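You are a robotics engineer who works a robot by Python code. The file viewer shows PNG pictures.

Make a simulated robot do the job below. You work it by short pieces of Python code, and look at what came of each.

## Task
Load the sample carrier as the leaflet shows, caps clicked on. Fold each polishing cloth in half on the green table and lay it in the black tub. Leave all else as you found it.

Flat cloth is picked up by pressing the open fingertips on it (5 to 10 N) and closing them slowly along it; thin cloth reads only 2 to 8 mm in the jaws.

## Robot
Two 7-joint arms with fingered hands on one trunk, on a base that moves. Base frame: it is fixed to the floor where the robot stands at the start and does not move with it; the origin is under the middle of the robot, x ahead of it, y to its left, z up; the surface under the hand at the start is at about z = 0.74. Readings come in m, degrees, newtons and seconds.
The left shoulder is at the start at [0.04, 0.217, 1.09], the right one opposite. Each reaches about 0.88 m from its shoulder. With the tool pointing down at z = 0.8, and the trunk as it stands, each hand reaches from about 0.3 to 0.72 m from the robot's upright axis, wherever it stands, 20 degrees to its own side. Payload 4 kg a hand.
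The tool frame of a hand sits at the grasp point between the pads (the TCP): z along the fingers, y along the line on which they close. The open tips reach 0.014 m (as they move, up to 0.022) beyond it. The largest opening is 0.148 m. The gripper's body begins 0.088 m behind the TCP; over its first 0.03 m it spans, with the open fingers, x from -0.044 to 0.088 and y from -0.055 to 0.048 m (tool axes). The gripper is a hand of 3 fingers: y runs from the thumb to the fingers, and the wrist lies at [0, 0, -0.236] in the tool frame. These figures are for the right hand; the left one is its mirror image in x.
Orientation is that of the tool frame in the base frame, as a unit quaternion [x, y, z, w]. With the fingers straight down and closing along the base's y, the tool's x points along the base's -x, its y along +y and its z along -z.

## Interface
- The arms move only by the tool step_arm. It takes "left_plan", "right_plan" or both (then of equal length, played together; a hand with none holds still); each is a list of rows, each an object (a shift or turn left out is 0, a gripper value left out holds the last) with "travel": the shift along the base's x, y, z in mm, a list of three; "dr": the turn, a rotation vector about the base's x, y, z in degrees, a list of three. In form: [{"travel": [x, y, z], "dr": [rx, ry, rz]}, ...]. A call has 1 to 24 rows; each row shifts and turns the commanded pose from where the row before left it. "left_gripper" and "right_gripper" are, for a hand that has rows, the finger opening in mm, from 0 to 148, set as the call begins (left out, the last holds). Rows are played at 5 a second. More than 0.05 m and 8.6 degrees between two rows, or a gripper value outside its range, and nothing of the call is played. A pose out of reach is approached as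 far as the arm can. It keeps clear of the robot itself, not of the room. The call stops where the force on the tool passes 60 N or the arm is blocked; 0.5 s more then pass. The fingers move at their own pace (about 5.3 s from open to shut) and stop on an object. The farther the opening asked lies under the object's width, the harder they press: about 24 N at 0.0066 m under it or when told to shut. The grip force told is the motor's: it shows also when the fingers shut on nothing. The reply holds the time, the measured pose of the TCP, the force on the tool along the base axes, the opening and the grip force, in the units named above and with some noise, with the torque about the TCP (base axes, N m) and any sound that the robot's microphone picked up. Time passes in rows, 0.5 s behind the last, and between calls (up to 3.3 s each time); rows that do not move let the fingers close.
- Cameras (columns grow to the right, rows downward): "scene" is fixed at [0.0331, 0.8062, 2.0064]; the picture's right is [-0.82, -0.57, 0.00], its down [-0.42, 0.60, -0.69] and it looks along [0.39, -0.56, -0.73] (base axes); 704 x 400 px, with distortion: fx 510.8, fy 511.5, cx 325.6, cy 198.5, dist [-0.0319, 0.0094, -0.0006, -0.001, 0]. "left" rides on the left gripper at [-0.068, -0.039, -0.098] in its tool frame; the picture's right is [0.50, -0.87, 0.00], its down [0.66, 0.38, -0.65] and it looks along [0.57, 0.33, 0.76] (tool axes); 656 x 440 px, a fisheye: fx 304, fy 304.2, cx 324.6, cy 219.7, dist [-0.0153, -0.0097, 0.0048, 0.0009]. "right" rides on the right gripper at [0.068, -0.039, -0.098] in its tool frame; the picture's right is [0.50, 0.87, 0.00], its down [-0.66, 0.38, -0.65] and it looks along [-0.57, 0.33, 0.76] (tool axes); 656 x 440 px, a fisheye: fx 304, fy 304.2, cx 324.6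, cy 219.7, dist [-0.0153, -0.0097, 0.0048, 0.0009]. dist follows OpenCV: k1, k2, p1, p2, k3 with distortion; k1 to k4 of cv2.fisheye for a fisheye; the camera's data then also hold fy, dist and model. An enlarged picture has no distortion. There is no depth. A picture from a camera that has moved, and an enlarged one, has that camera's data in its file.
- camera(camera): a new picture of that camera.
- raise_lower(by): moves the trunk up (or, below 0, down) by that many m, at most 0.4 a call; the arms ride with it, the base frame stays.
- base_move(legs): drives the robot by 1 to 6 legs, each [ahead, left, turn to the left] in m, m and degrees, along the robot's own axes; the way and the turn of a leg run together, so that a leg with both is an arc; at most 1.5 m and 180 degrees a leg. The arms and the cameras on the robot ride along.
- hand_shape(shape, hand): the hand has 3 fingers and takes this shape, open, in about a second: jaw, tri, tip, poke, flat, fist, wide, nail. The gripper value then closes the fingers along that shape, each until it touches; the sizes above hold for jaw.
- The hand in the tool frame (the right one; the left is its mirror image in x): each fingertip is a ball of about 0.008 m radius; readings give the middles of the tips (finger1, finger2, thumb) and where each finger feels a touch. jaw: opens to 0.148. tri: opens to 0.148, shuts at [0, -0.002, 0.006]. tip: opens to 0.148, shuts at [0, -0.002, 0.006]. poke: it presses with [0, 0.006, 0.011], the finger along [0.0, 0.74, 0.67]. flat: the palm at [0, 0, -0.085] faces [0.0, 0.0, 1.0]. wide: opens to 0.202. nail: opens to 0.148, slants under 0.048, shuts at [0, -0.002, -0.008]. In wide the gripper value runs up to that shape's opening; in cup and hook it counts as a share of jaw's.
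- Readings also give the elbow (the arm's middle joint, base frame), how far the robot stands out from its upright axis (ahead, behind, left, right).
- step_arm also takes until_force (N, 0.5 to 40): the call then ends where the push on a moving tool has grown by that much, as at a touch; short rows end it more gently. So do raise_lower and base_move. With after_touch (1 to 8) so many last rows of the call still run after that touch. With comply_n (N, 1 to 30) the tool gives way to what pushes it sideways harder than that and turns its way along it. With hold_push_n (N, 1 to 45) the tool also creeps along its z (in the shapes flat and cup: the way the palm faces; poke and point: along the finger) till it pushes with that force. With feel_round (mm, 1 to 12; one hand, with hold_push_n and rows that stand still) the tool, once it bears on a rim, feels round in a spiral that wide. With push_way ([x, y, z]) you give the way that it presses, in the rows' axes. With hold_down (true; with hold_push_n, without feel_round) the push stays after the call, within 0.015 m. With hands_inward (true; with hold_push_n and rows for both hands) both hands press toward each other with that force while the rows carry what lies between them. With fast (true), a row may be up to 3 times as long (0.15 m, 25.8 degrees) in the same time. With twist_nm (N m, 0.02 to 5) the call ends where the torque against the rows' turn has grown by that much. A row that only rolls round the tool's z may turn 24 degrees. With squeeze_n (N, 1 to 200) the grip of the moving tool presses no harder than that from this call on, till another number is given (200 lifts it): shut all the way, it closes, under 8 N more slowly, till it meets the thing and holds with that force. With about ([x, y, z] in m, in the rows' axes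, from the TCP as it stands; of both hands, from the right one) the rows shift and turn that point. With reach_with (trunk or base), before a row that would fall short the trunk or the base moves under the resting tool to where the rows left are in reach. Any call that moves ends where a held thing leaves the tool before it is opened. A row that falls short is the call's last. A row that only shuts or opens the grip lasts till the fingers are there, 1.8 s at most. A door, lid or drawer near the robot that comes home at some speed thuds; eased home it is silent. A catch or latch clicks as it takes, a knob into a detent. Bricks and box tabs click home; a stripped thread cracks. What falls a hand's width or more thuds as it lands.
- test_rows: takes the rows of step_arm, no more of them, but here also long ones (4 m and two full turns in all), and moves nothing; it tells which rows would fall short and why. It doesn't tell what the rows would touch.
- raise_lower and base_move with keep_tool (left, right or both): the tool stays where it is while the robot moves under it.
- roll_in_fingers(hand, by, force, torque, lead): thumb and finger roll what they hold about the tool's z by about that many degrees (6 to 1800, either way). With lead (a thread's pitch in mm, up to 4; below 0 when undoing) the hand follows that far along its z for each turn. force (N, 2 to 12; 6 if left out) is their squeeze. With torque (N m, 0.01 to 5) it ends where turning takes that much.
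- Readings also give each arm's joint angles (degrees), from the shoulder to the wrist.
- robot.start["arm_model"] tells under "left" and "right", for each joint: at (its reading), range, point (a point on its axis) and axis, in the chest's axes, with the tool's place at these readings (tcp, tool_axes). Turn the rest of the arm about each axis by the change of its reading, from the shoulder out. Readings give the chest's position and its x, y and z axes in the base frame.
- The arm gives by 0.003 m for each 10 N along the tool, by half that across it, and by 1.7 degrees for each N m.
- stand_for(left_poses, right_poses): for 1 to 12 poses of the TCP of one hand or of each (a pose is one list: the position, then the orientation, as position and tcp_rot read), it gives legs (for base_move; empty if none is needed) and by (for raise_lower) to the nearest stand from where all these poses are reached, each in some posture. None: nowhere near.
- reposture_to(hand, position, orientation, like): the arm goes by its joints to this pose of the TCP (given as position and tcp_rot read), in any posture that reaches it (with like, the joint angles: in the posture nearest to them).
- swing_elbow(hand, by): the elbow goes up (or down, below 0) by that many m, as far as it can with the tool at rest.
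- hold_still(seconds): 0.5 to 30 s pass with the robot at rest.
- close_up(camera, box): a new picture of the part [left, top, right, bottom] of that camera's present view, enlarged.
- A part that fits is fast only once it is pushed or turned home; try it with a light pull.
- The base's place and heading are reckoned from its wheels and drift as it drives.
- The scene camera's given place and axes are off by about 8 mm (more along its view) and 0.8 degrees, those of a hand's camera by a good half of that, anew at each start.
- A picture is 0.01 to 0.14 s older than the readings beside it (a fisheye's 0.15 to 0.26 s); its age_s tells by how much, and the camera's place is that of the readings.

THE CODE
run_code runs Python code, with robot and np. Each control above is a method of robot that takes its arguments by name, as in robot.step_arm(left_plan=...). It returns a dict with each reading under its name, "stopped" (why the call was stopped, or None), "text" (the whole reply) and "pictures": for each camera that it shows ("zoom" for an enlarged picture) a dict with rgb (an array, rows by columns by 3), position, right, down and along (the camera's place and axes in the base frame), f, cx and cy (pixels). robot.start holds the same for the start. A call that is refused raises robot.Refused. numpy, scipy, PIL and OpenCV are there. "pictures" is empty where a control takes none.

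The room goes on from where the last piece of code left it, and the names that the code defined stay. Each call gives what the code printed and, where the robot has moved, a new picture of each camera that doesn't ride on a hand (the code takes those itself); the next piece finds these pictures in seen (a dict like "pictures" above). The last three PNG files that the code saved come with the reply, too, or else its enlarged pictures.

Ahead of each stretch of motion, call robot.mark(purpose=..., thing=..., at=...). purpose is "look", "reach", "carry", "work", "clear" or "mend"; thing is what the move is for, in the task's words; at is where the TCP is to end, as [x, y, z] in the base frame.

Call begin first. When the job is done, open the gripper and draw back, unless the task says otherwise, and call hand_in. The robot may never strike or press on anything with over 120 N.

Request:
begin()

```text
The code runs in /workdir/runs/start0.
clock: 0.0
left_position: [0.3496, 0.4183, 0.8959]
left_tcp_rot: [0.0, 1.0, -0.001, -0.001]
left_contact_force: [0.0, 0.0, 0.0]
left_torque: [0.0, 0.0, 0.0]
left_width: 0.148
left_grip_force: 0.1
left_shape: jaw
left_fingertips: [[-0.0709, 0.0407, 0.0061], [0.0712, 0.0411, 0.0057], [-0.0006, -0.0819, 0.006]]
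left_joint angles: [62.0, 80.2, -49.2, 123.1, -133.8, 130.0, -95.5]
left_elbow: [0.124, 0.573, 1.068]
right_position: [0.447, 0.0719, 0.9902]
right_tcp_rot: [0.0, 1.0, -0.001, 0.0]
right_contact_force: [0.0, 0.0, 0.0]
right_torque: [0.0, 0.0, 0.0]
right_width: 0.148
right_grip_force: 0.1
right_shape: jaw
right_fingertips: [[0.0709, 0.0408, 0.0063], [-0.0708, 0.0422, 0.0053], [0.0, -0.0825, 0.0059]]
right_joint angles: [102.7, 2.2, -81.3, 86.6, -121.0, 123.8, 133.3]
right_elbow: [0.396, -0.201, 1.175]
trunk travel left (down, up): [-0.26, 0.245]
robot x, y, heading: [0.0006, -0.0016, 0.3]
stands out: [0.53, 0.28, 0.65, 0.28]
chest position: [0.0042, 0.0025, 1.0896]
chest axes: [[1.0, 0.0, -0.0039], [0.0, 1.0, -0.0022], [0.0039, 0.0022, 1.0]]
at 0 s; pictures: scene
```

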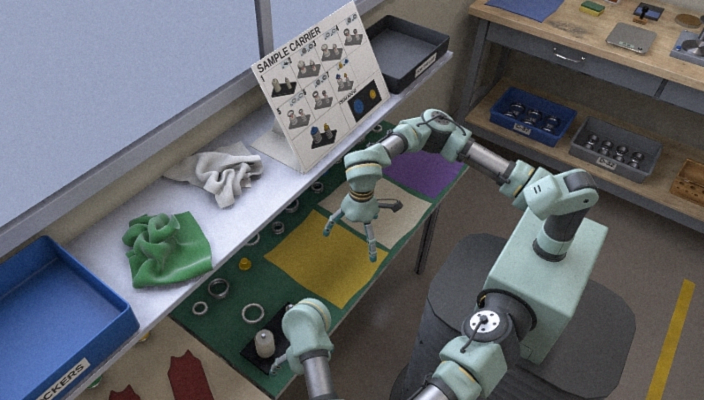

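```python
import os, json
from PIL import Image
print(robot.start.keys())
print(robot.start['text'] if 'text' in robot.start else '')
def save(p,name,scale=1):
    im=Image.fromarray(np.asarray(p['rgb']).astype(np.uint8))
    if scale!=1: im=im.resize((int(im.width*scale),int(im.height*scale)),Image.LANCZOS)
    im.save(name)
r=robot.close_up(camera='scene',box=[240,0,400,180]); print(r['text']); z=r['pictures']['zoom']; print({k:v for k,v in z.items() if k!='rgb'}, z['rgb'].shape)
save(z,'leaf.png')
r=robot.camera(camera='left'); print(r['text']); L=r['pictures']['left']; print({k:v for k,v in L.items() if k!='rgb'}); save(L,'l.png',2)
r=robot.camera(camera='right'); R=r['pictures']['right']; save(R,'r.png',2)
```

```text
dict_keys(['stopped', 'text', 'clock', 'left_position', 'left_tcp_rot', 'left_contact_force', 'left_torque', 'left_width', 'left_grip_force', 'left_shape', 'left_fingertips', 'left_joint angles', 'left_elbow', 'right_position', 'right_tcp_rot', 'right_contact_force', 'right_torque', 'right_width', 'right_grip_force', 'right_shape', 'right_fingertips', 'right_joint angles', 'right_elbow', 'trunk travel left (down, up)', 'robot x, y, heading', 'stands out', 'chest position', 'chest axes', 'pictures', 'arm_model'])
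clock: 0.0
left_position: [0.3496, 0.4183, 0.8959]
left_tcp_rot: [0.0, 1.0, -0.001, -0.001]
left_contact_force: [0.0, 0.0, 0.0]
left_torque: [0.0, 0.0, 0.0]
left_width: 0.148
left_grip_force: 0.1
left_shape: jaw
left_fingertips: [[-0.0709, 0.0407, 0.0061], [0.0712, 0.0411, 0.0057], [-0.0006, -0.0819, 0.006]]
left_joint angles: [62.0, 80.2, -49.2, 123.1, -133.8, 130.0, -95.5]
left_elbow: [0.124, 0.573, 1.068]
right_position: [0.447, 0.0719, 0.9902]
right_tcp_rot: [0.0, 1.0, -0.001, 0.0]
right_contact_force: [0.0, 0.0, 0.0]
right_torque: [0.0, 0.0, 0.0]
right_width: 0.148
right_grip_force: 0.1
right_shape: jaw
right_fingertips: [[0.0709, 0.0408, 0.0063], [-0.0708, 0.0422, 0.0053], [0.0, -0.0825, 0.0059]]
right_joint angles: [102.7, 2.2, -81.3, 86.6, -121.0, 123.8, 133.3]
right_elbow: [0.396, -0.201, 1.175]
trunk travel left (down, up): [-0.26, 0.245]
robot x, y, heading: [0.0006, -0.0016, 0.3]
stands out: [0.53, 0.28, 0.65, 0.28]
chest position: [0.0042, 0.0025, 1.0896]
chest axes: [[1.0, 0.0, -0.0039], [0.0, 1.0, -0.0022], [0.0039, 0.0022, 1.0]]
2.20 times; it has an f, cx and cy of its own
{'position': array([0.0331, 0.8062, 2.0064]), 'right': array([-0.8185, -0.5745,  0.    ]), 'down': array([-0.4178,  0.5953, -0.6864]), 'along': array([ 0.3943, -0.5618, -0.7272]), 'f': 1122.0, 'cx': 364.1, 'cy': 437.3, 'age_s': 0.111} (397, 704, 3)
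taken
{'position': array([0.4164, 0.3791, 0.9927]), 'right': array([-0.501 , -0.8655,  0.0012]), 'down': array([-0.6543,  0.3796,  0.6541]), 'along': array([-0.5665,  0.3269, -0.7565]), 'f': 304.0, 'cx': 324.6, 'cy': 219.7, 'fy': 304.2, 'dist': array([-0.0153, -0.0097,  0.0048,  0.0009]), 'model': 'fisheye', 'age_s': 0.211}
at 0 s; pictures: leaf.png, l.png, r.png
```

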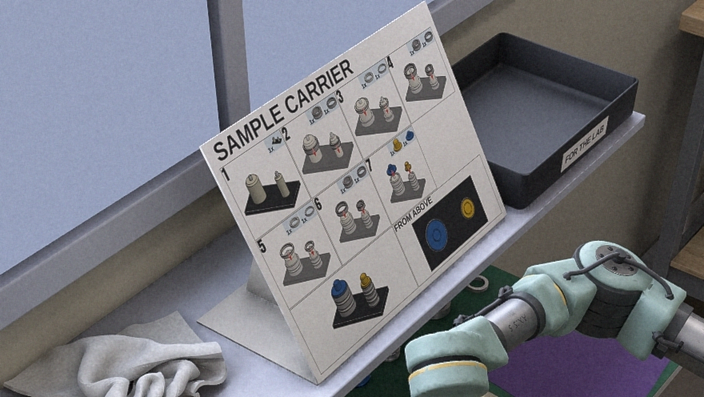

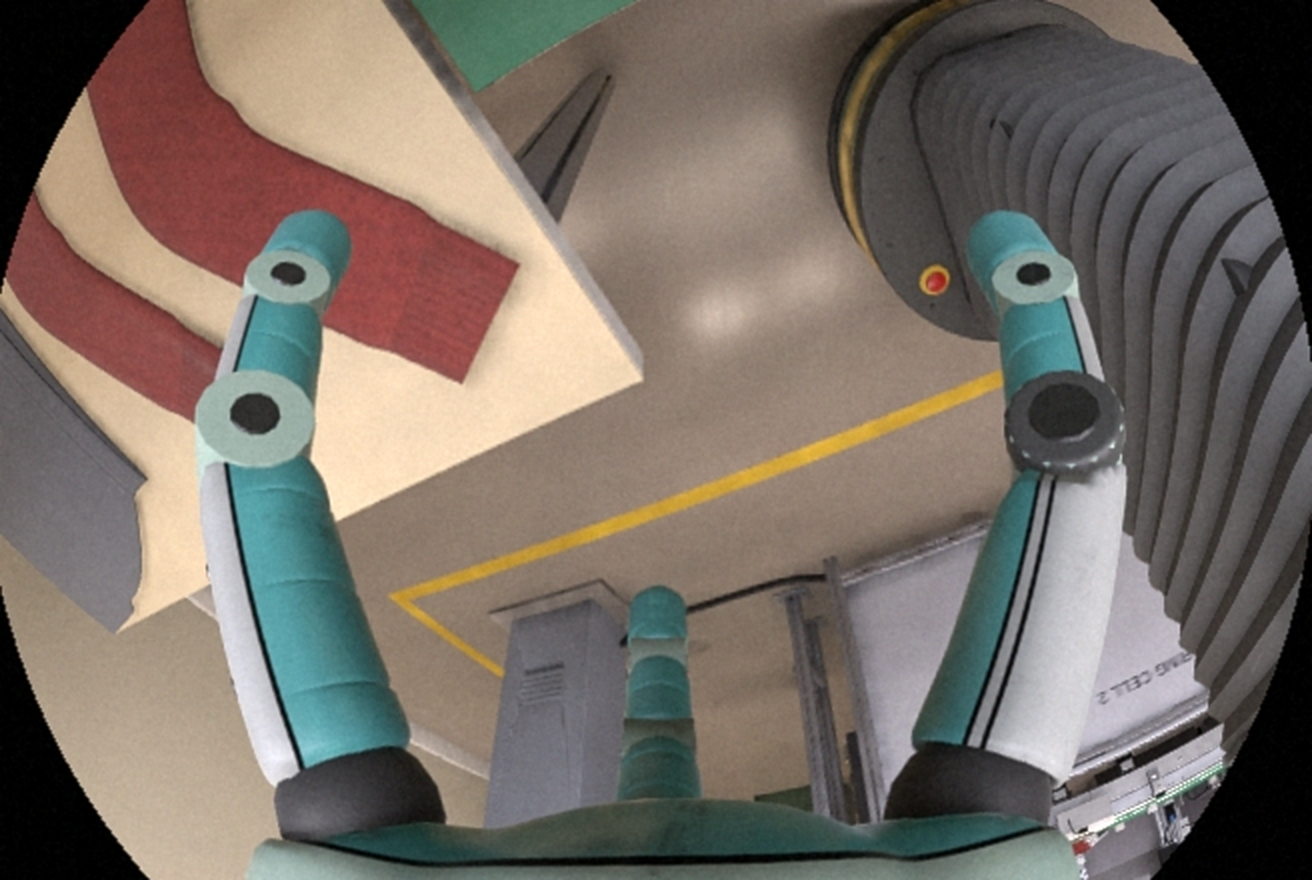

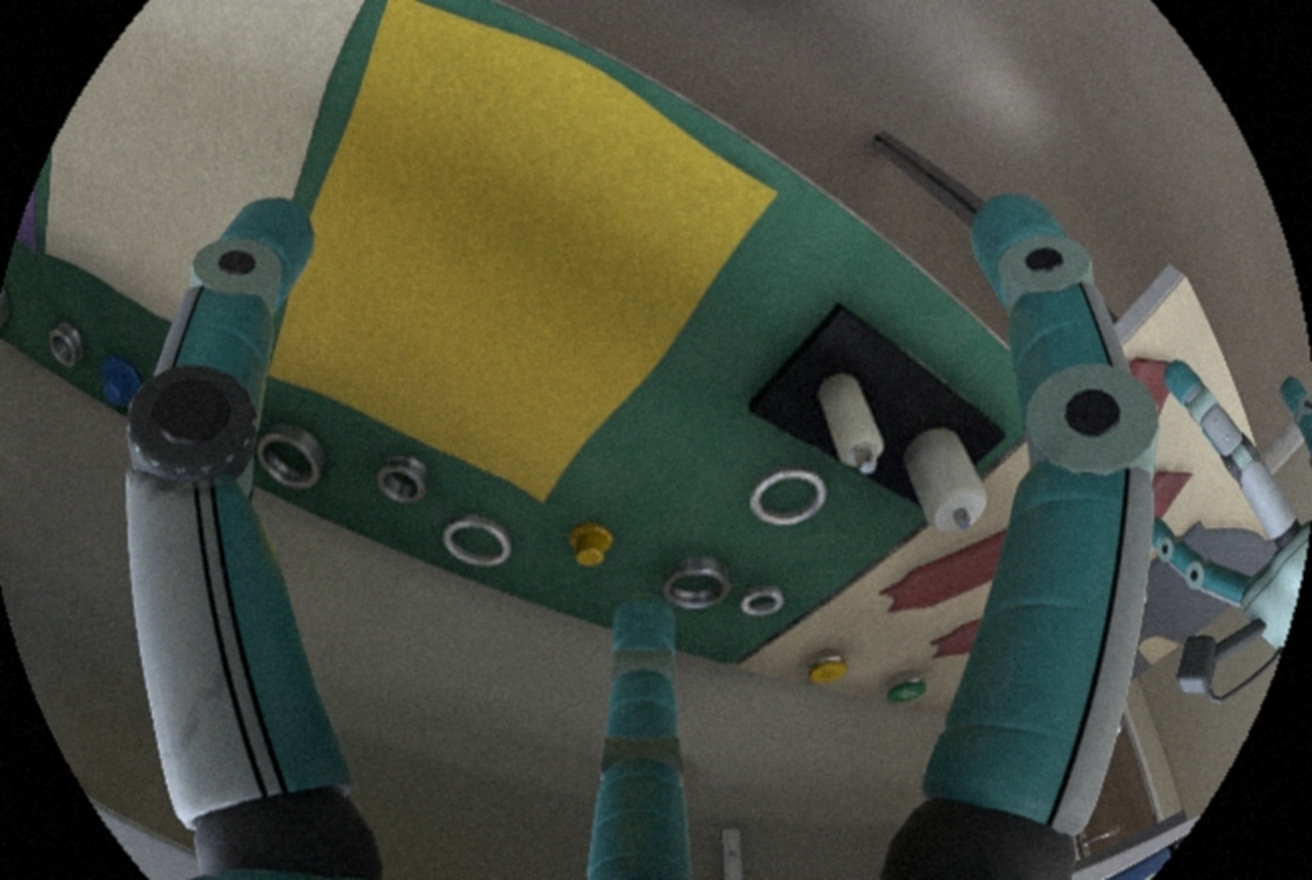

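```python
def zoom(cam,box,name=None,scale=1):
    r=robot.close_up(camera=cam,box=box); z=r['pictures']['zoom']
    if name: save(z,name,scale)
    return z
zoom('scene',[250,45,330,110],'a.png',2)
zoom('scene',[300,5,380,70],'b.png',2)
zoom('scene',[275,80,365,145],'c.png',2)
```

```text
at 0 s; pictures: a.png, b.png, c.png
```

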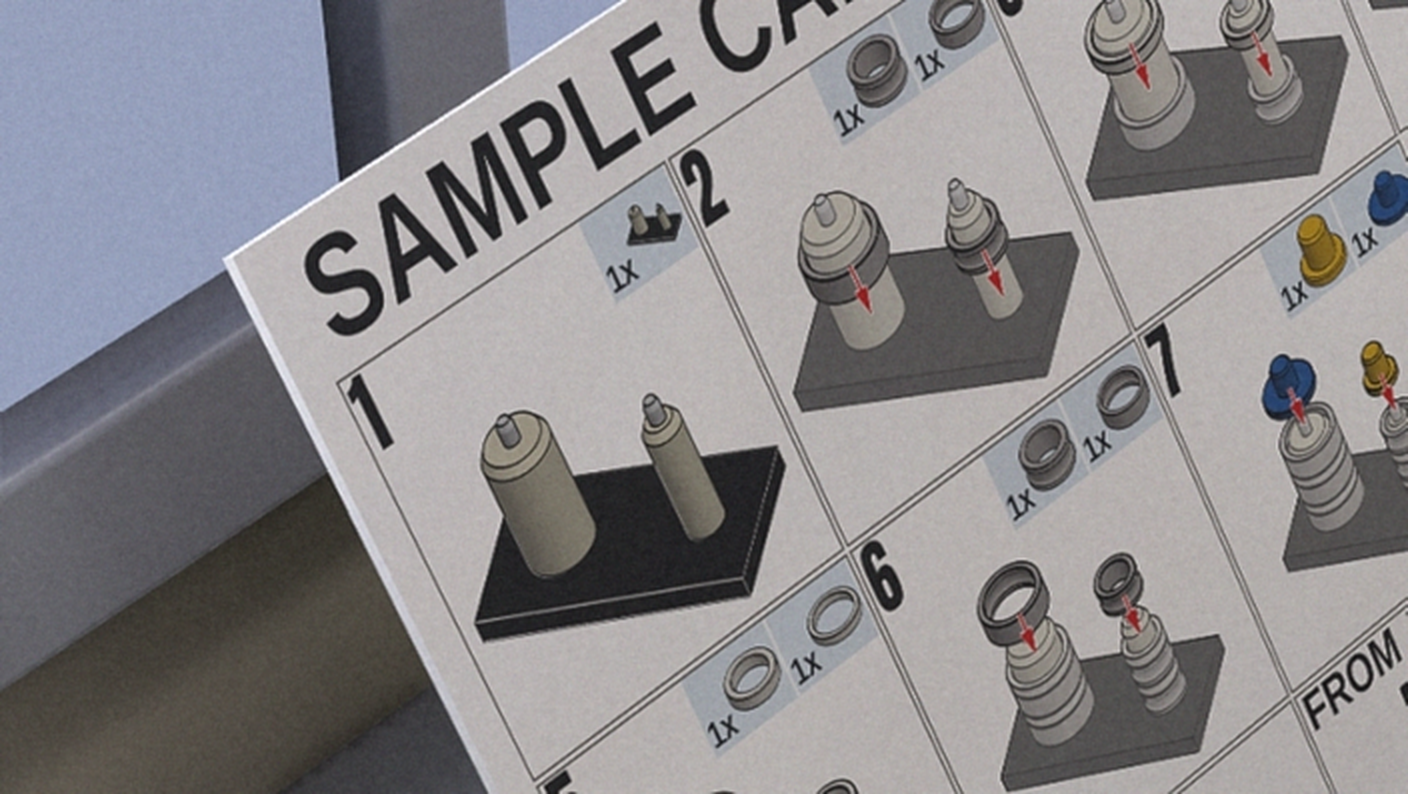

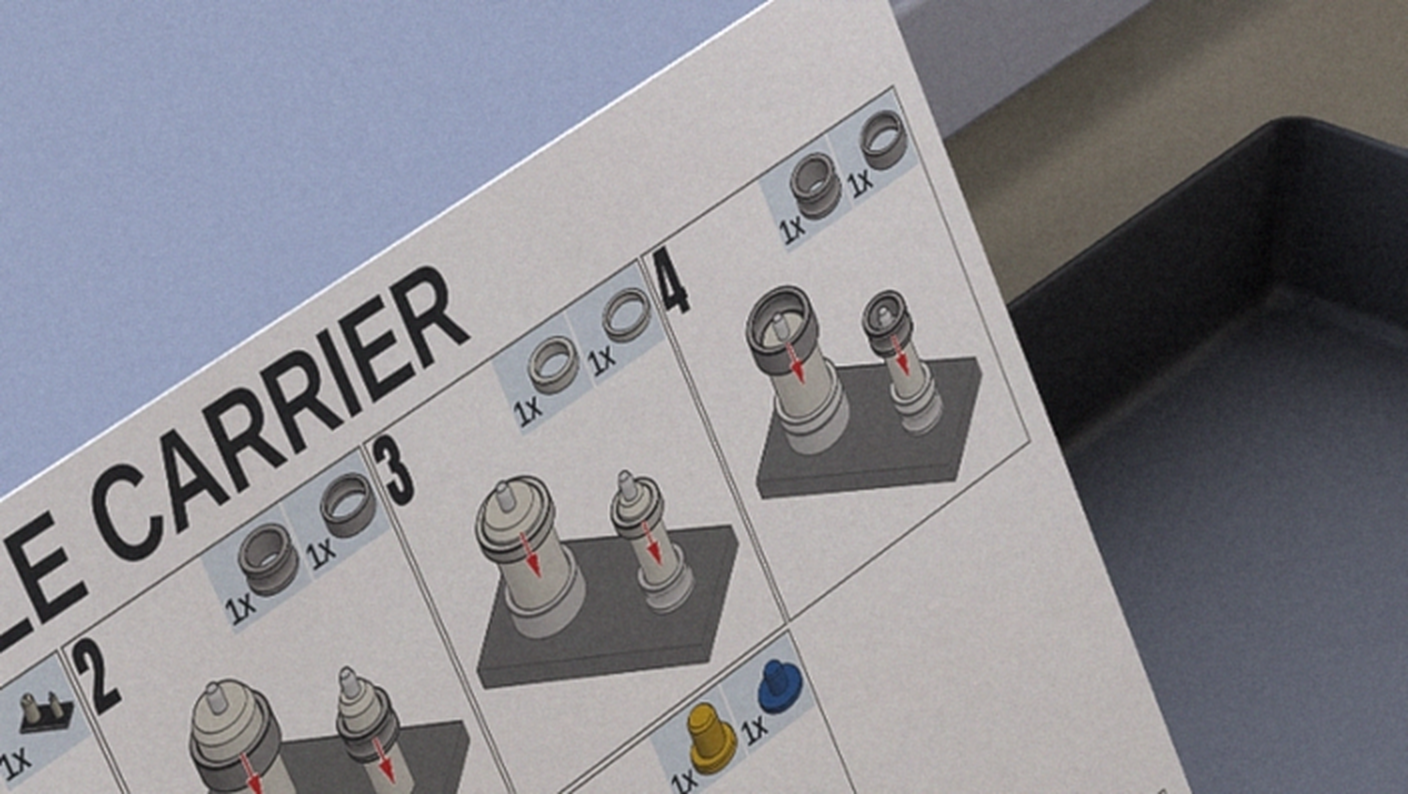

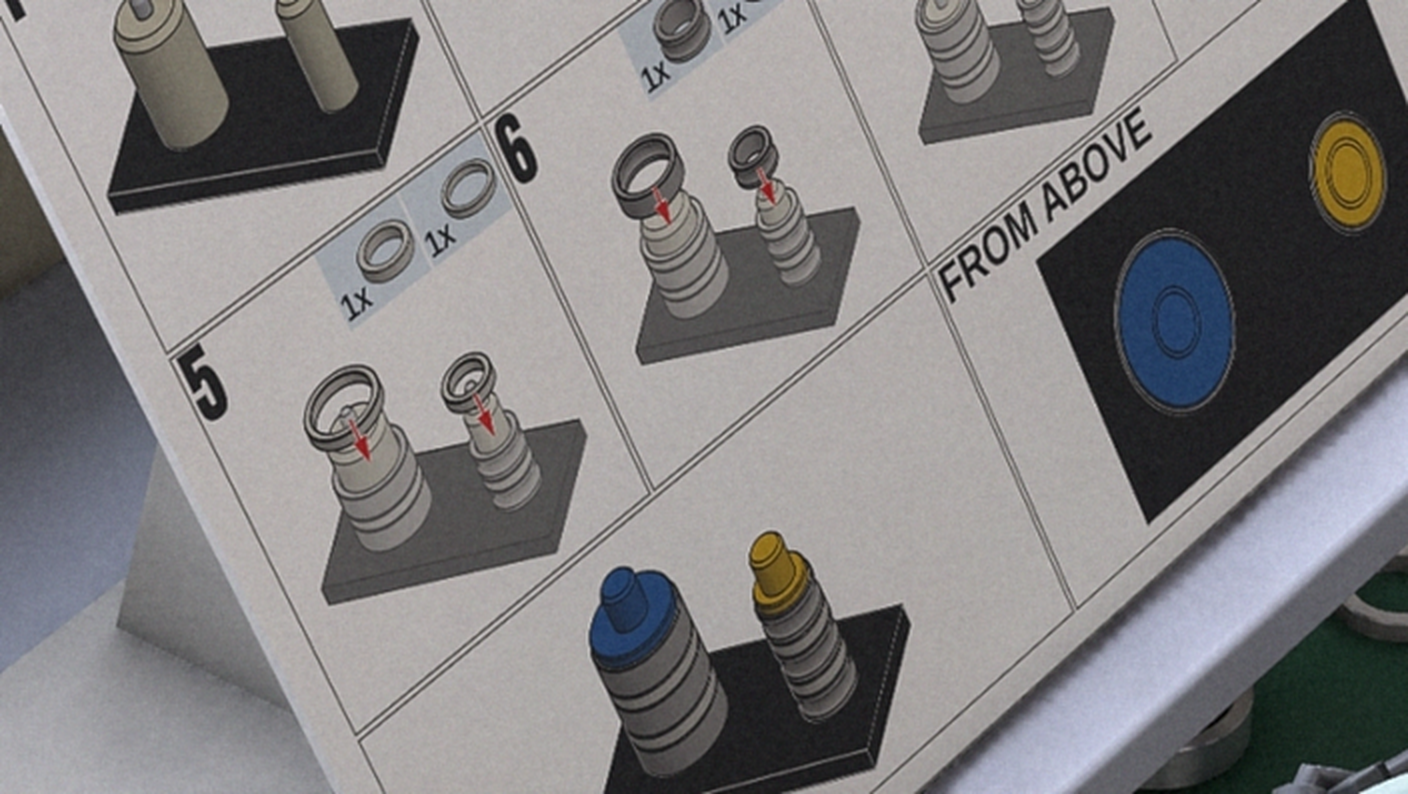

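```python
zoom('scene',[160,230,340,390],'a.png',2)
zoom('scene',[250,110,480,290],'b.png',2)
zoom('scene',[0,130,280,400],'c.png',2)
```

```text
at 0 s; pictures: a.png, b.png, c.png
```

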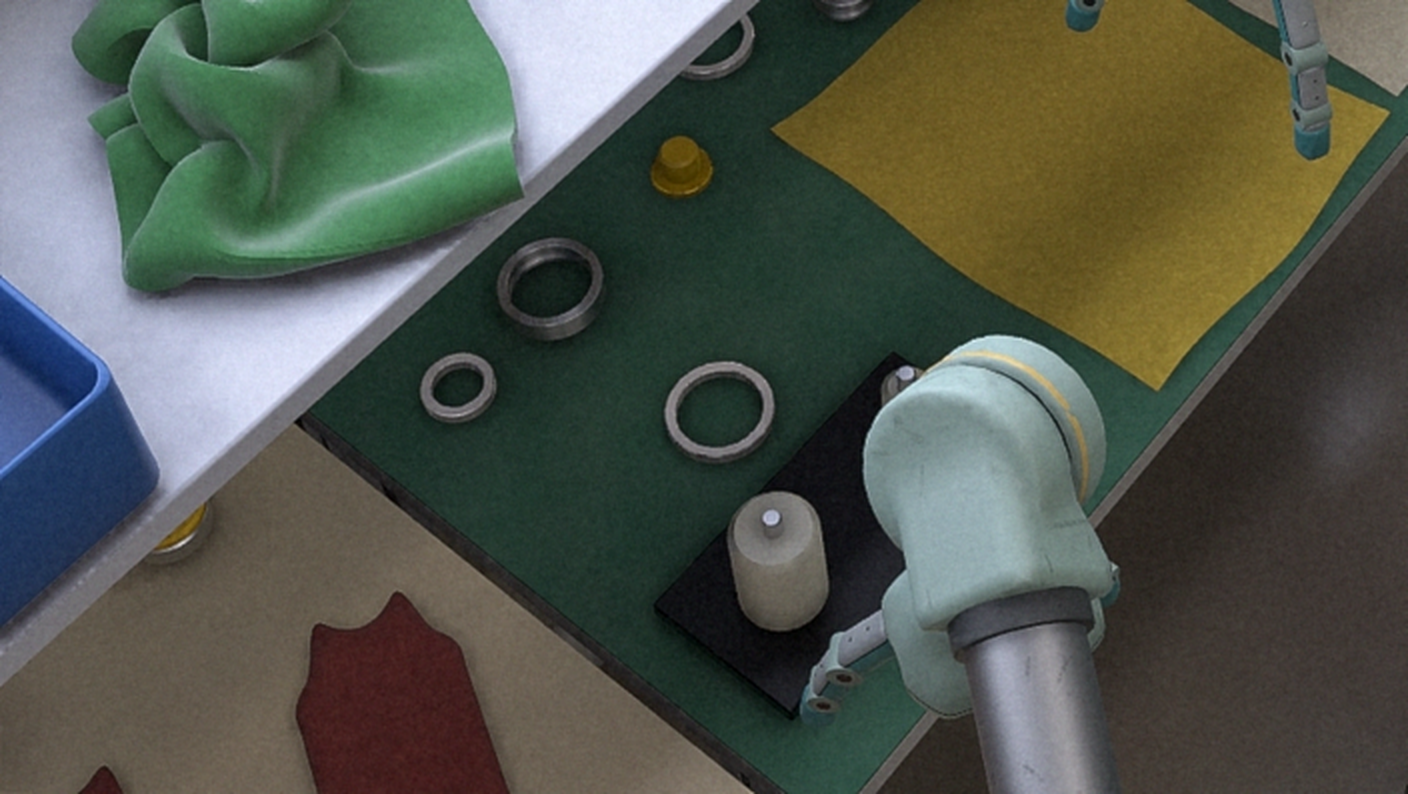

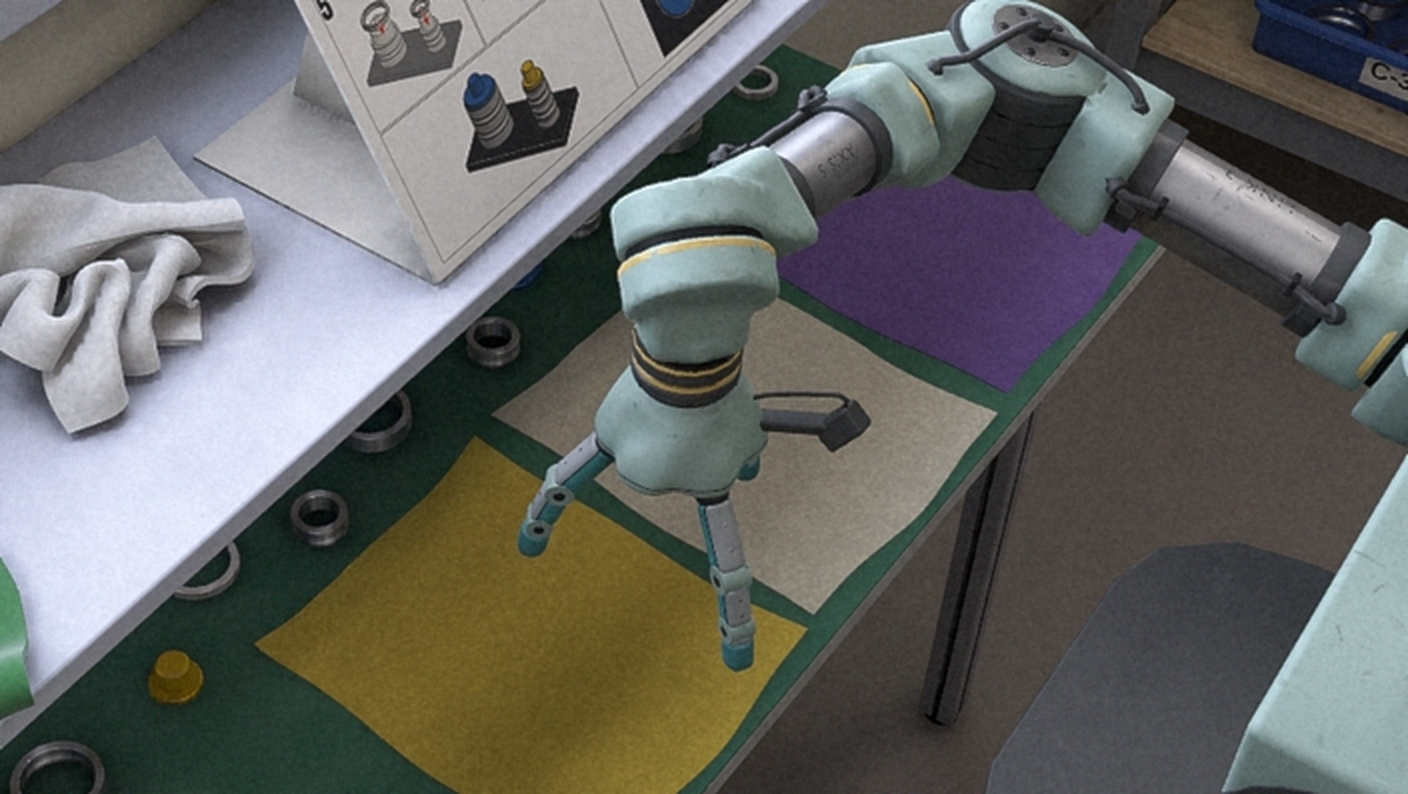

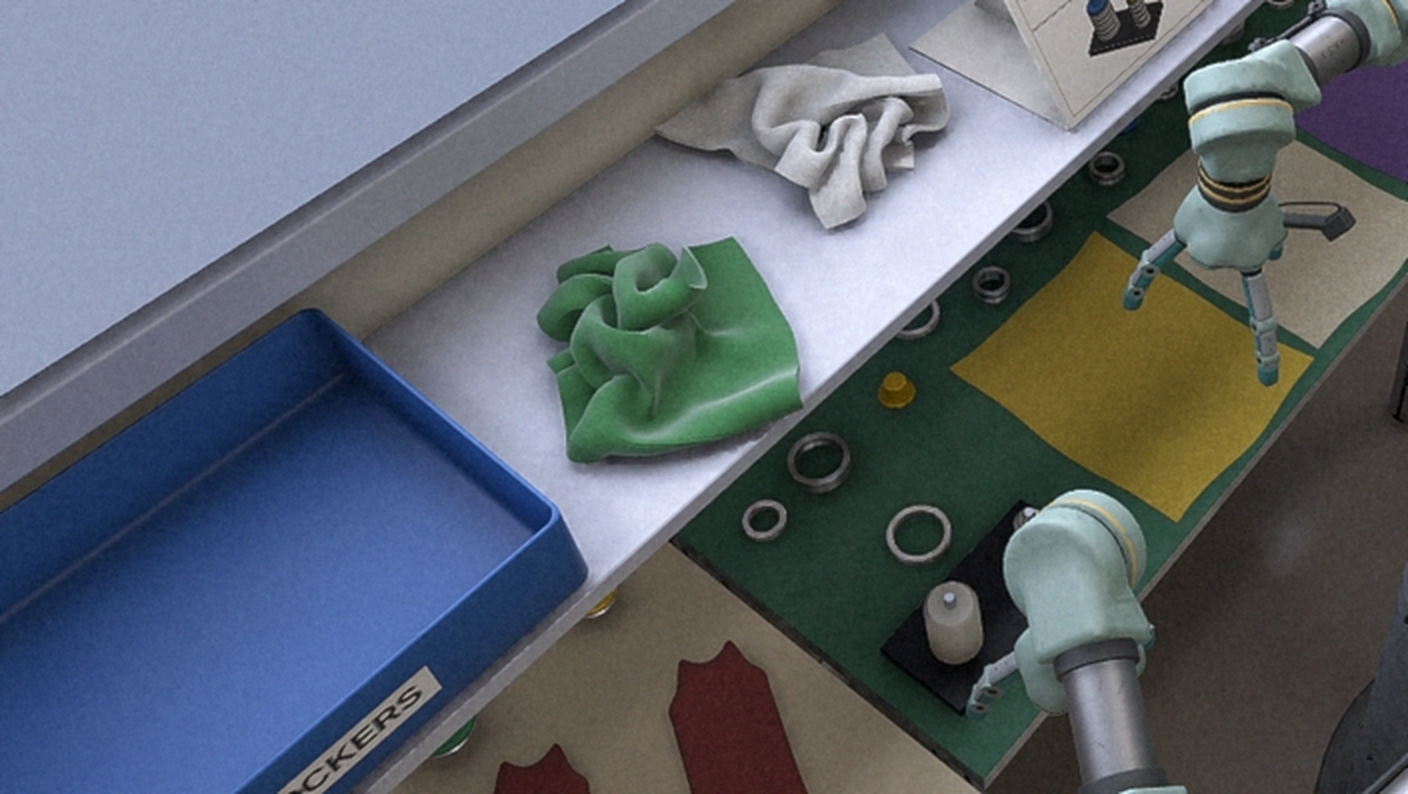

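```python
zoom('scene',[440,0,704,230],'a.png',2)
zoom('scene',[110,130,280,300],'b.png',2)
zoom('scene',[350,10,470,110],'c.png',2)
print(json.dumps(robot.start['arm_model'],default=lambda o:np.asarray(o).tolist()))
```

```text
{"left": {"at": [61.99, 80.22, -49.2, 123.05, -133.8, 130.02, -95.51], "range": [[-66.0, 170.0], [-23.0, 147.0], [-147.0, 147.0], [2.0, 144.0], [-164.0, 164.0], [-164.0, 164.0], [-172.0, 172.0]], "point": [[0.0358, 0.144, 0.0013], [0.0358, 0.2141, 0.0014], [0.0522, 0.3221, -0.007], [0.1196, 0.5702, -0.0197], [0.2038, 0.5355, 0.003], [0.3411, 0.4136, 0.0473], [0.3414, 0.4137, -0.0077]], "axis": [[0.0, -1.0, -0.0022], [0.4661, -0.002, 0.8847], [-0.1502, -0.9857, 0.0769], [0.2169, -0.1088, -0.9701], [-0.7266, 0.6457, -0.2348], [-0.0859, 0.8605, 0.5021], [-0.0065, -0.0029, 1.0]], "slides": [false, false, false, false, false, false, false], "tcp": [0.3426, 0.4143, -0.1884], "tool_axes": [[-1.0, 0.0005, -0.0065], [0.0005, 1.0, 0.0029], [0.0065, 0.0029, -1.0]]}, "right": {"at": [102.72, 2.21, -81.32, 86.62, -120.97, 123.79, 133.29], "range": [[-66.0, 170.0], [-23.0, 147.0], [-147.0, 147.0], [2.0, 144.0], [-164.0, 164.0], [-164.0, 164.0], [-172.0, 172.0]], "point": [[0.0358, -0.1489, 0.0006], [0.0358, -0.219, 0.0005], [0.1425, -0.2233, 0.025], [0.3916, -0.2036, 0.087], [0.4262, -0.1191, 0.1086], [0.4377, 0.0666, 0.1408], [0.4381, 0.0668, 0.0858]], "axis": [[0.0, -1.0, -0.0022], [0.224, 0.0022, -0.9746], [0.9739, -0.0391, 0.2238], [-0.2272, -0.153, 0.9618], [0.0609, 0.9834, 0.1708], [-0.59, 0.6323, -0.502], [0.007, 0.0036, -1.0]], "slides": [false, false, false, false, false, false, false], "tcp": [0.4393, 0.0675, -0.0948], "tool_axes": [[-1.0, 0.0003, -0.007], [0.0003, 1.0, 0.0036], [0.007, 0.0036, -1.0]]}}
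at 0 s; pictures: a.png, b.png, c.png
```

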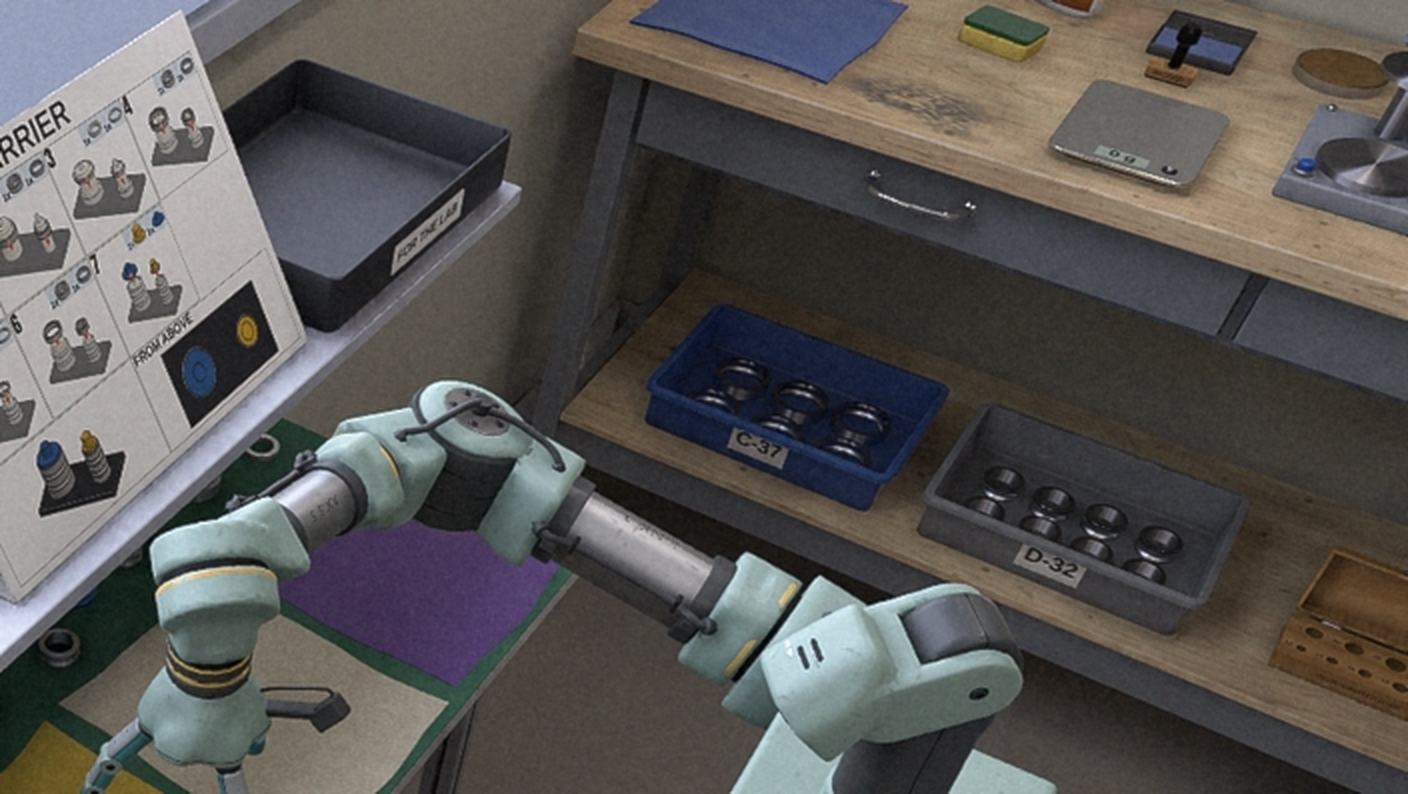

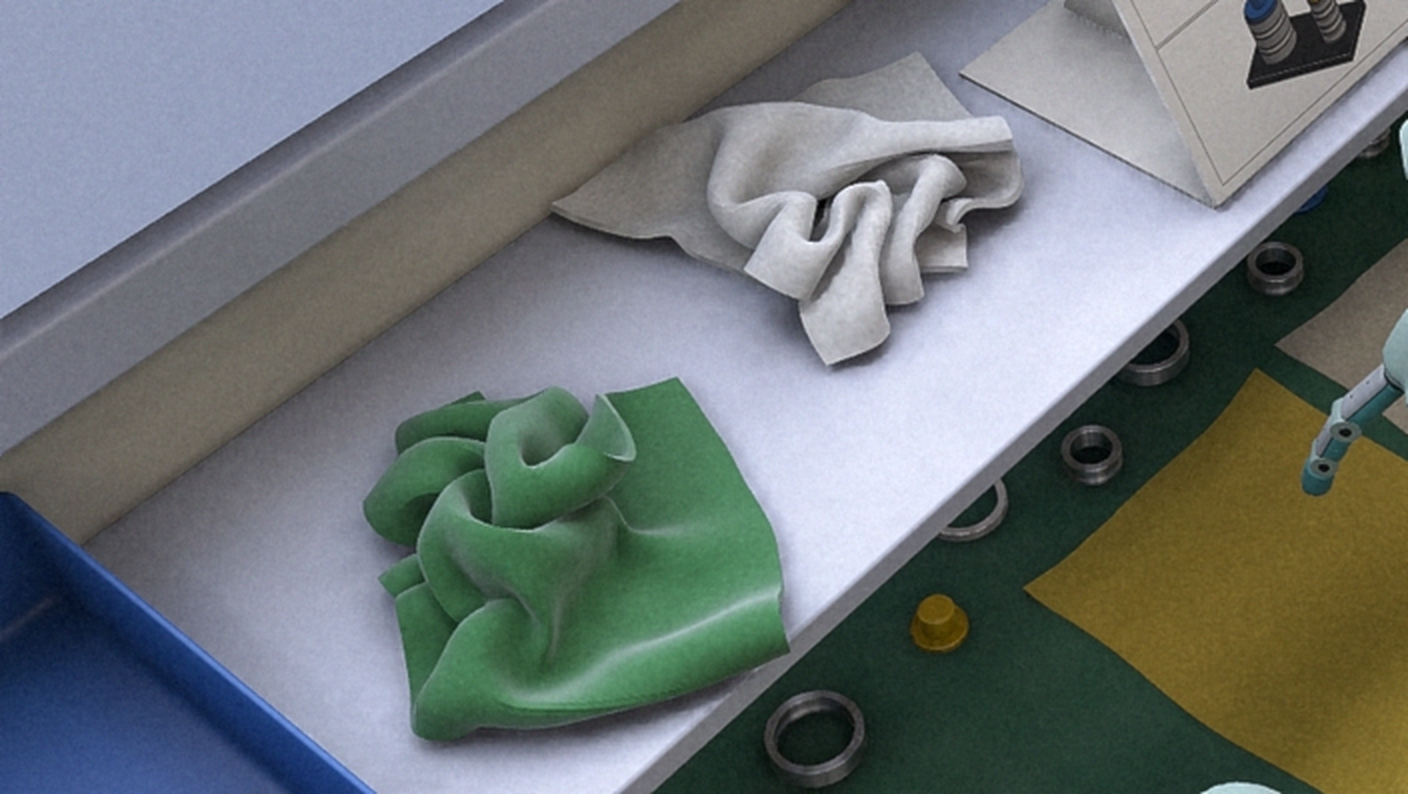

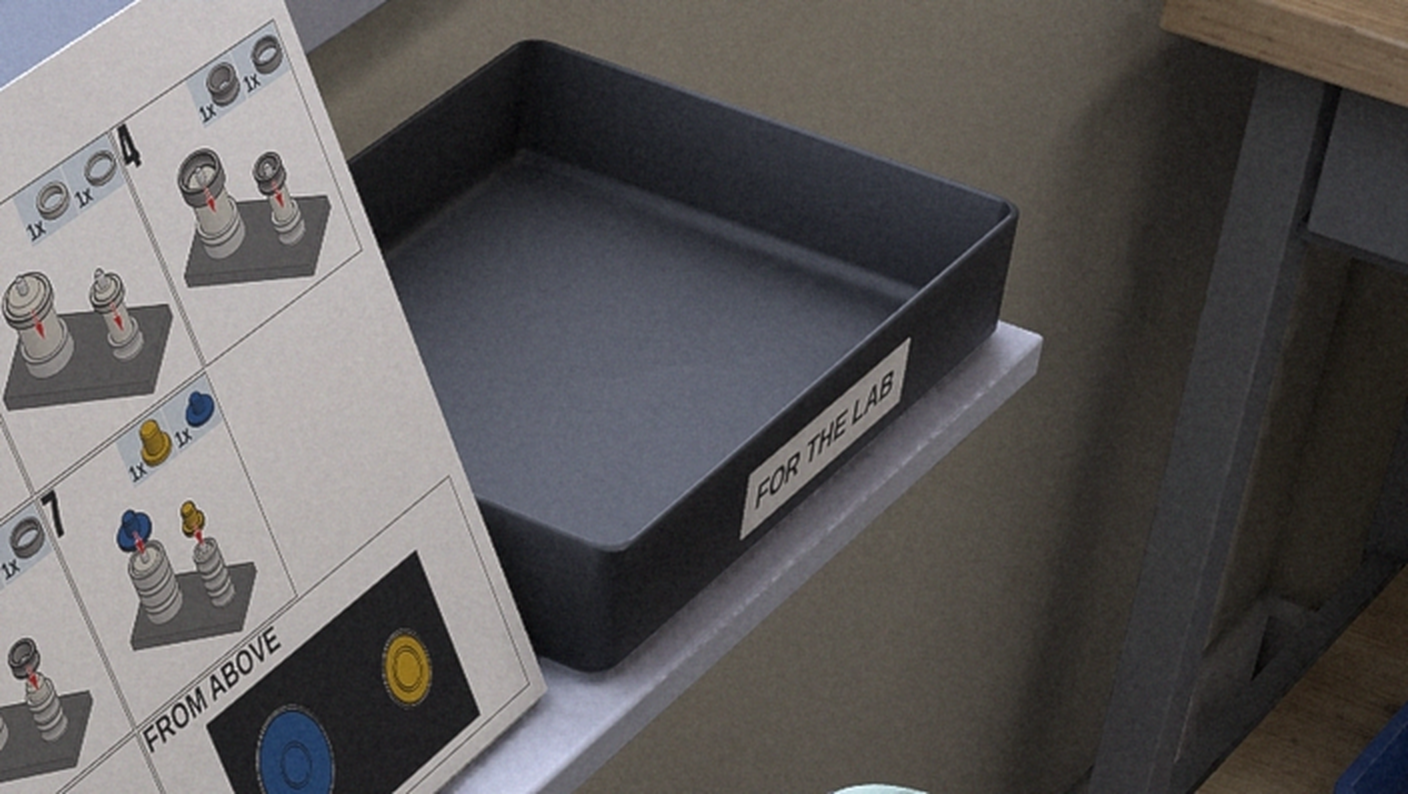

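```python
import cv2
from scipy.spatial.transform import Rotation as Rot
from scipy.optimize import least_squares
def camR(p): 
    M=np.array([p['right'],p['down'],p['along']],float).T
    U,S,Vt=np.linalg.svd(M); return U@Vt
def rays(p,uv):
    uv=np.atleast_2d(np.array(uv,float))
    K=np.array([[p['f'],0,p['cx']],[0,p.get('fy',p['f']),p['cy']],[0,0,1]],float)
    if p.get('model')=='fisheye':
        x=(uv[:,0]-K[0,2])/K[0,0]; y=(uv[:,1]-K[1,2])/K[1,1]; rd=np.hypot(x,y); k=p['dist']; th=rd.copy()
        for _ in range(12):
            f=th*(1+k[0]*th**2+k[1]*th**4+k[2]*th**6+k[3]*th**8)-rd
            th-=f/(1+3*k[0]*th**2+5*k[1]*th**4+7*k[2]*th**6+9*k[3]*th**8)
        s=np.sin(th)/np.maximum(rd,1e-12); d=np.c_[x*s,y*s,np.cos(th)]
    elif 'dist' in p and p['dist'] is not None:
        n=cv2.undistortPoints(uv.reshape(-1,1,2),K,np.array(p['dist'],float)).reshape(-1,2); d=np.c_[n,np.ones(len(n))]
    else:
        d=np.c_[(uv[:,0]-K[0,2])/K[0,0],(uv[:,1]-K[1,2])/K[1,1],np.ones(len(uv))]
    d=d@camR(p).T
    return d/np.linalg.norm(d,axis=1)[:,None]
def proj(p,X):
    X=np.atleast_2d(np.array(X,float)); c=(X-np.array(p['position']))@camR(p)
    fx=p['f']; fy=p.get('fy',fx)
    if p.get('model')=='fisheye':
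        r=np.hypot(c[:,0],c[:,1]); th=np.arctan2(r,c[:,2]); k=p['dist']
        td=th*(1+k[0]*th**2+k[1]*th**4+k[2]*th**6+k[3]*th**8); s=td/np.maximum(r,1e-12)
        return np.c_[p['cx']+fx*c[:,0]*s,p['cy']+fy*c[:,1]*s]
    x=c[:,0]/c[:,2]; y=c[:,1]/c[:,2]
    if 'dist' in p and p['dist'] is not None:
        k=p['dist']; r2=x*x+y*y; a=1+k[0]*r2+k[1]*r2**2+k[4]*r2**3
        x,y=x*a+2*k[2]*x*y+k[3]*(r2+2*x*x), y*a+k[2]*(r2+2*y*y)+2*k[3]*x*y
    return np.c_[p['cx']+fx*x,p['cy']+fy*y]
def onz(p,uv,z):
    d=rays(p,uv); o=np.array(p['position']); t=(z-o[2])/d[:,2]; return o+d*t[:,None]
def tri(obs):
    A=np.zeros((3,3)); b=np.zeros(3)
    for p,uv in obs:
        d=rays(p,uv)[0]; M=np.eye(3)-np.outer(d,d); A+=M; b+=M@np.array(p['position'])
    X=np.linalg.solve(A,b)
    return X,[np.linalg.norm(np.cross(X-p['position'],rays(p,uv)[0])) for p,uv in obs]
def ortho(p,x0,x1,y0,y1,z,res=0.001):
    # picture with base x up, base y left
    xs=np.arange(x1,x0,-res); ys=np.arange(y1,y0,-res)
    YY,XX=np.meshgrid(ys,xs); uv=proj(p,np.c_[XX.ravel(),YY.ravel(),np.full(XX.size,z)]).reshape(XX.shape+(2,)).astype(np.float32)
    return cv2.remap(np.asarray(p['rgb']).astype(np.uint8),uv[...,0],uv[...,1],cv2.INTER_CUBIC)
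def ortho_save(p,x0,x1,y0,y1,z,res,name,grid=0.05,gain=1.0):
    im=np.clip(ortho(p,x0,x1,y0,y1,z,res).astype(float)*gain,0,255).astype(np.uint8).copy()
    if grid:
        for x in np.arange(np.ceil(x0/grid)*grid,x1,grid):
            v=int(round((x1-x)/res)); im[min(v,im.shape[0]-1),::4]=(255,255,255); cv2.putText(im,'%.3g'%round(x,4),(2,v-2),0,0.4,(255,255,0),1)
        for y in np.arange(np.ceil(y0/grid)*grid,y1,grid):
            u=int(round((y1-y)/res)); im[::4,min(u,im.shape[1]-1)]=(255,255,255); cv2.putText(im,'%.3g'%round(y,4),(u+2,12),0,0.4,(255,255,0),1)
    Image.fromarray(im).save(name); return im
np.set_printoptions(precision=4,suppress=True,linewidth=160)
S0=robot.camera(camera='scene')['pictures']['scene']; R0=R; L0=L
print({k:v for k,v in S0.items() if k!='rgb'}); print({k:v for k,v in R0.items() if k!='rgb'})
Sz=zoom('scene',[160,110,480,400]); print(Sz['f'])
ortho_save(S0,0.25,0.85,-0.65,0.55,0.74,0.001,'a.png',gain=1.3)
ortho_save(R0,0.25,0.85,-0.65,0.55,0.74,0.001,'b.png',gain=1.5)
zoom('scene',[470,0,600,70],'c.png',2)
```

```text
{'position': array([0.0331, 0.8062, 2.0064]), 'right': array([-0.8185, -0.5745,  0.    ]), 'down': array([-0.4178,  0.5953, -0.6864]), 'along': array([ 0.3943, -0.5618, -0.7272]), 'f': 510.8, 'cx': 325.6, 'cy': 198.5, 'fy': 511.5, 'dist': array([-0.0319,  0.0094, -0.0006, -0.001 ,  0.    ]), 'model': 'radial', 'age_s': 0.111}
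{'position': array([0.3794, 0.0326, 1.0877]), 'right': array([-0.4991,  0.8665,  0.0002]), 'down': array([0.656 , 0.3778, 0.6535]), 'along': array([ 0.5662,  0.3263, -0.757 ]), 'f': 304.0, 'cx': 324.6, 'cy': 219.7, 'fy': 304.2, 'dist': array([-0.0153, -0.0097,  0.0048,  0.0009]), 'model': 'fisheye', 'age_s': 0.23}
694.8
at 0 s; pictures: a.png, b.png, c.png
```

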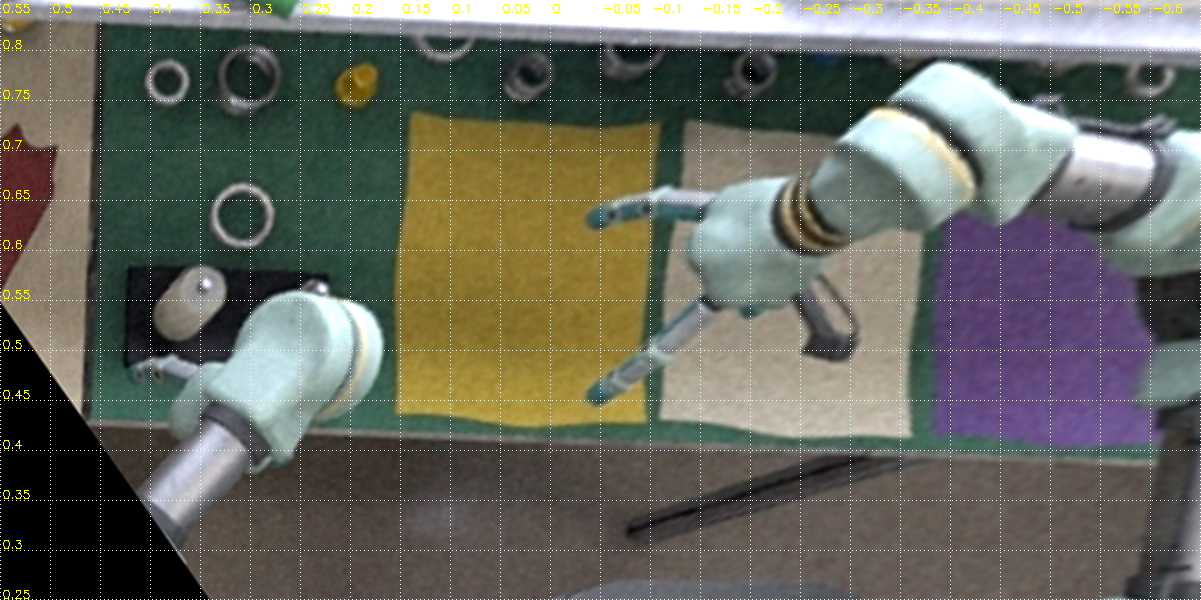

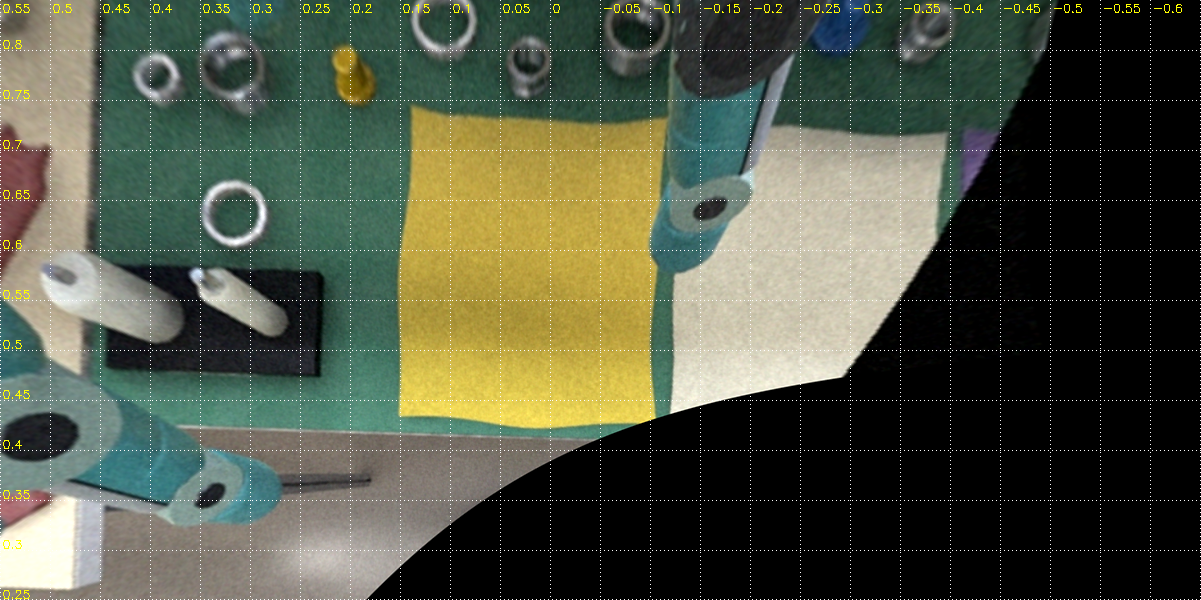

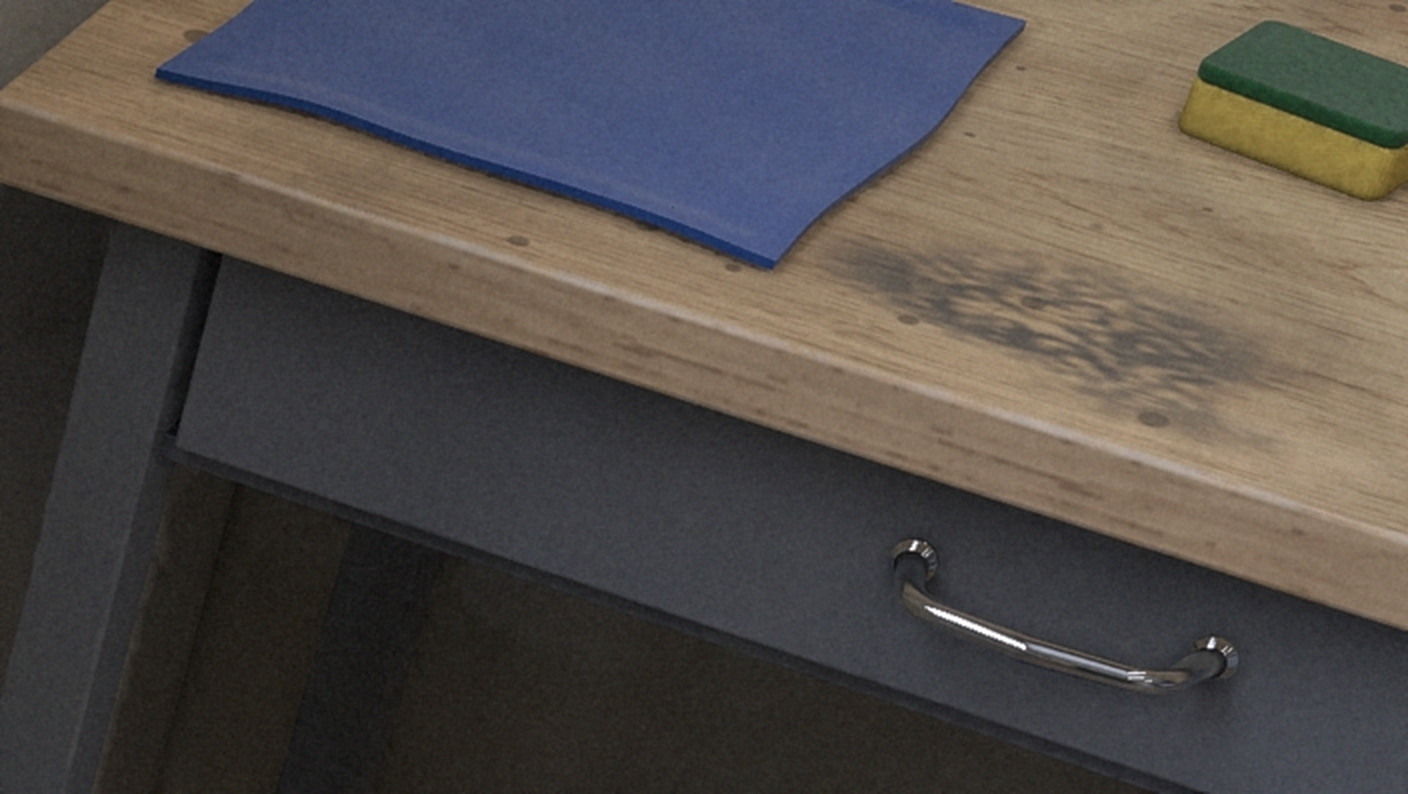

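```python
save(S0,'a.png',2)
zoom('right',[200,290,560,440],'b.png',2)
ortho_save(R0,0.45,1.05,-0.65,0.75,0.74,0.001,'c.png',gain=1.5)
```

```text
at 0 s; pictures: a.png, b.png, c.png
```

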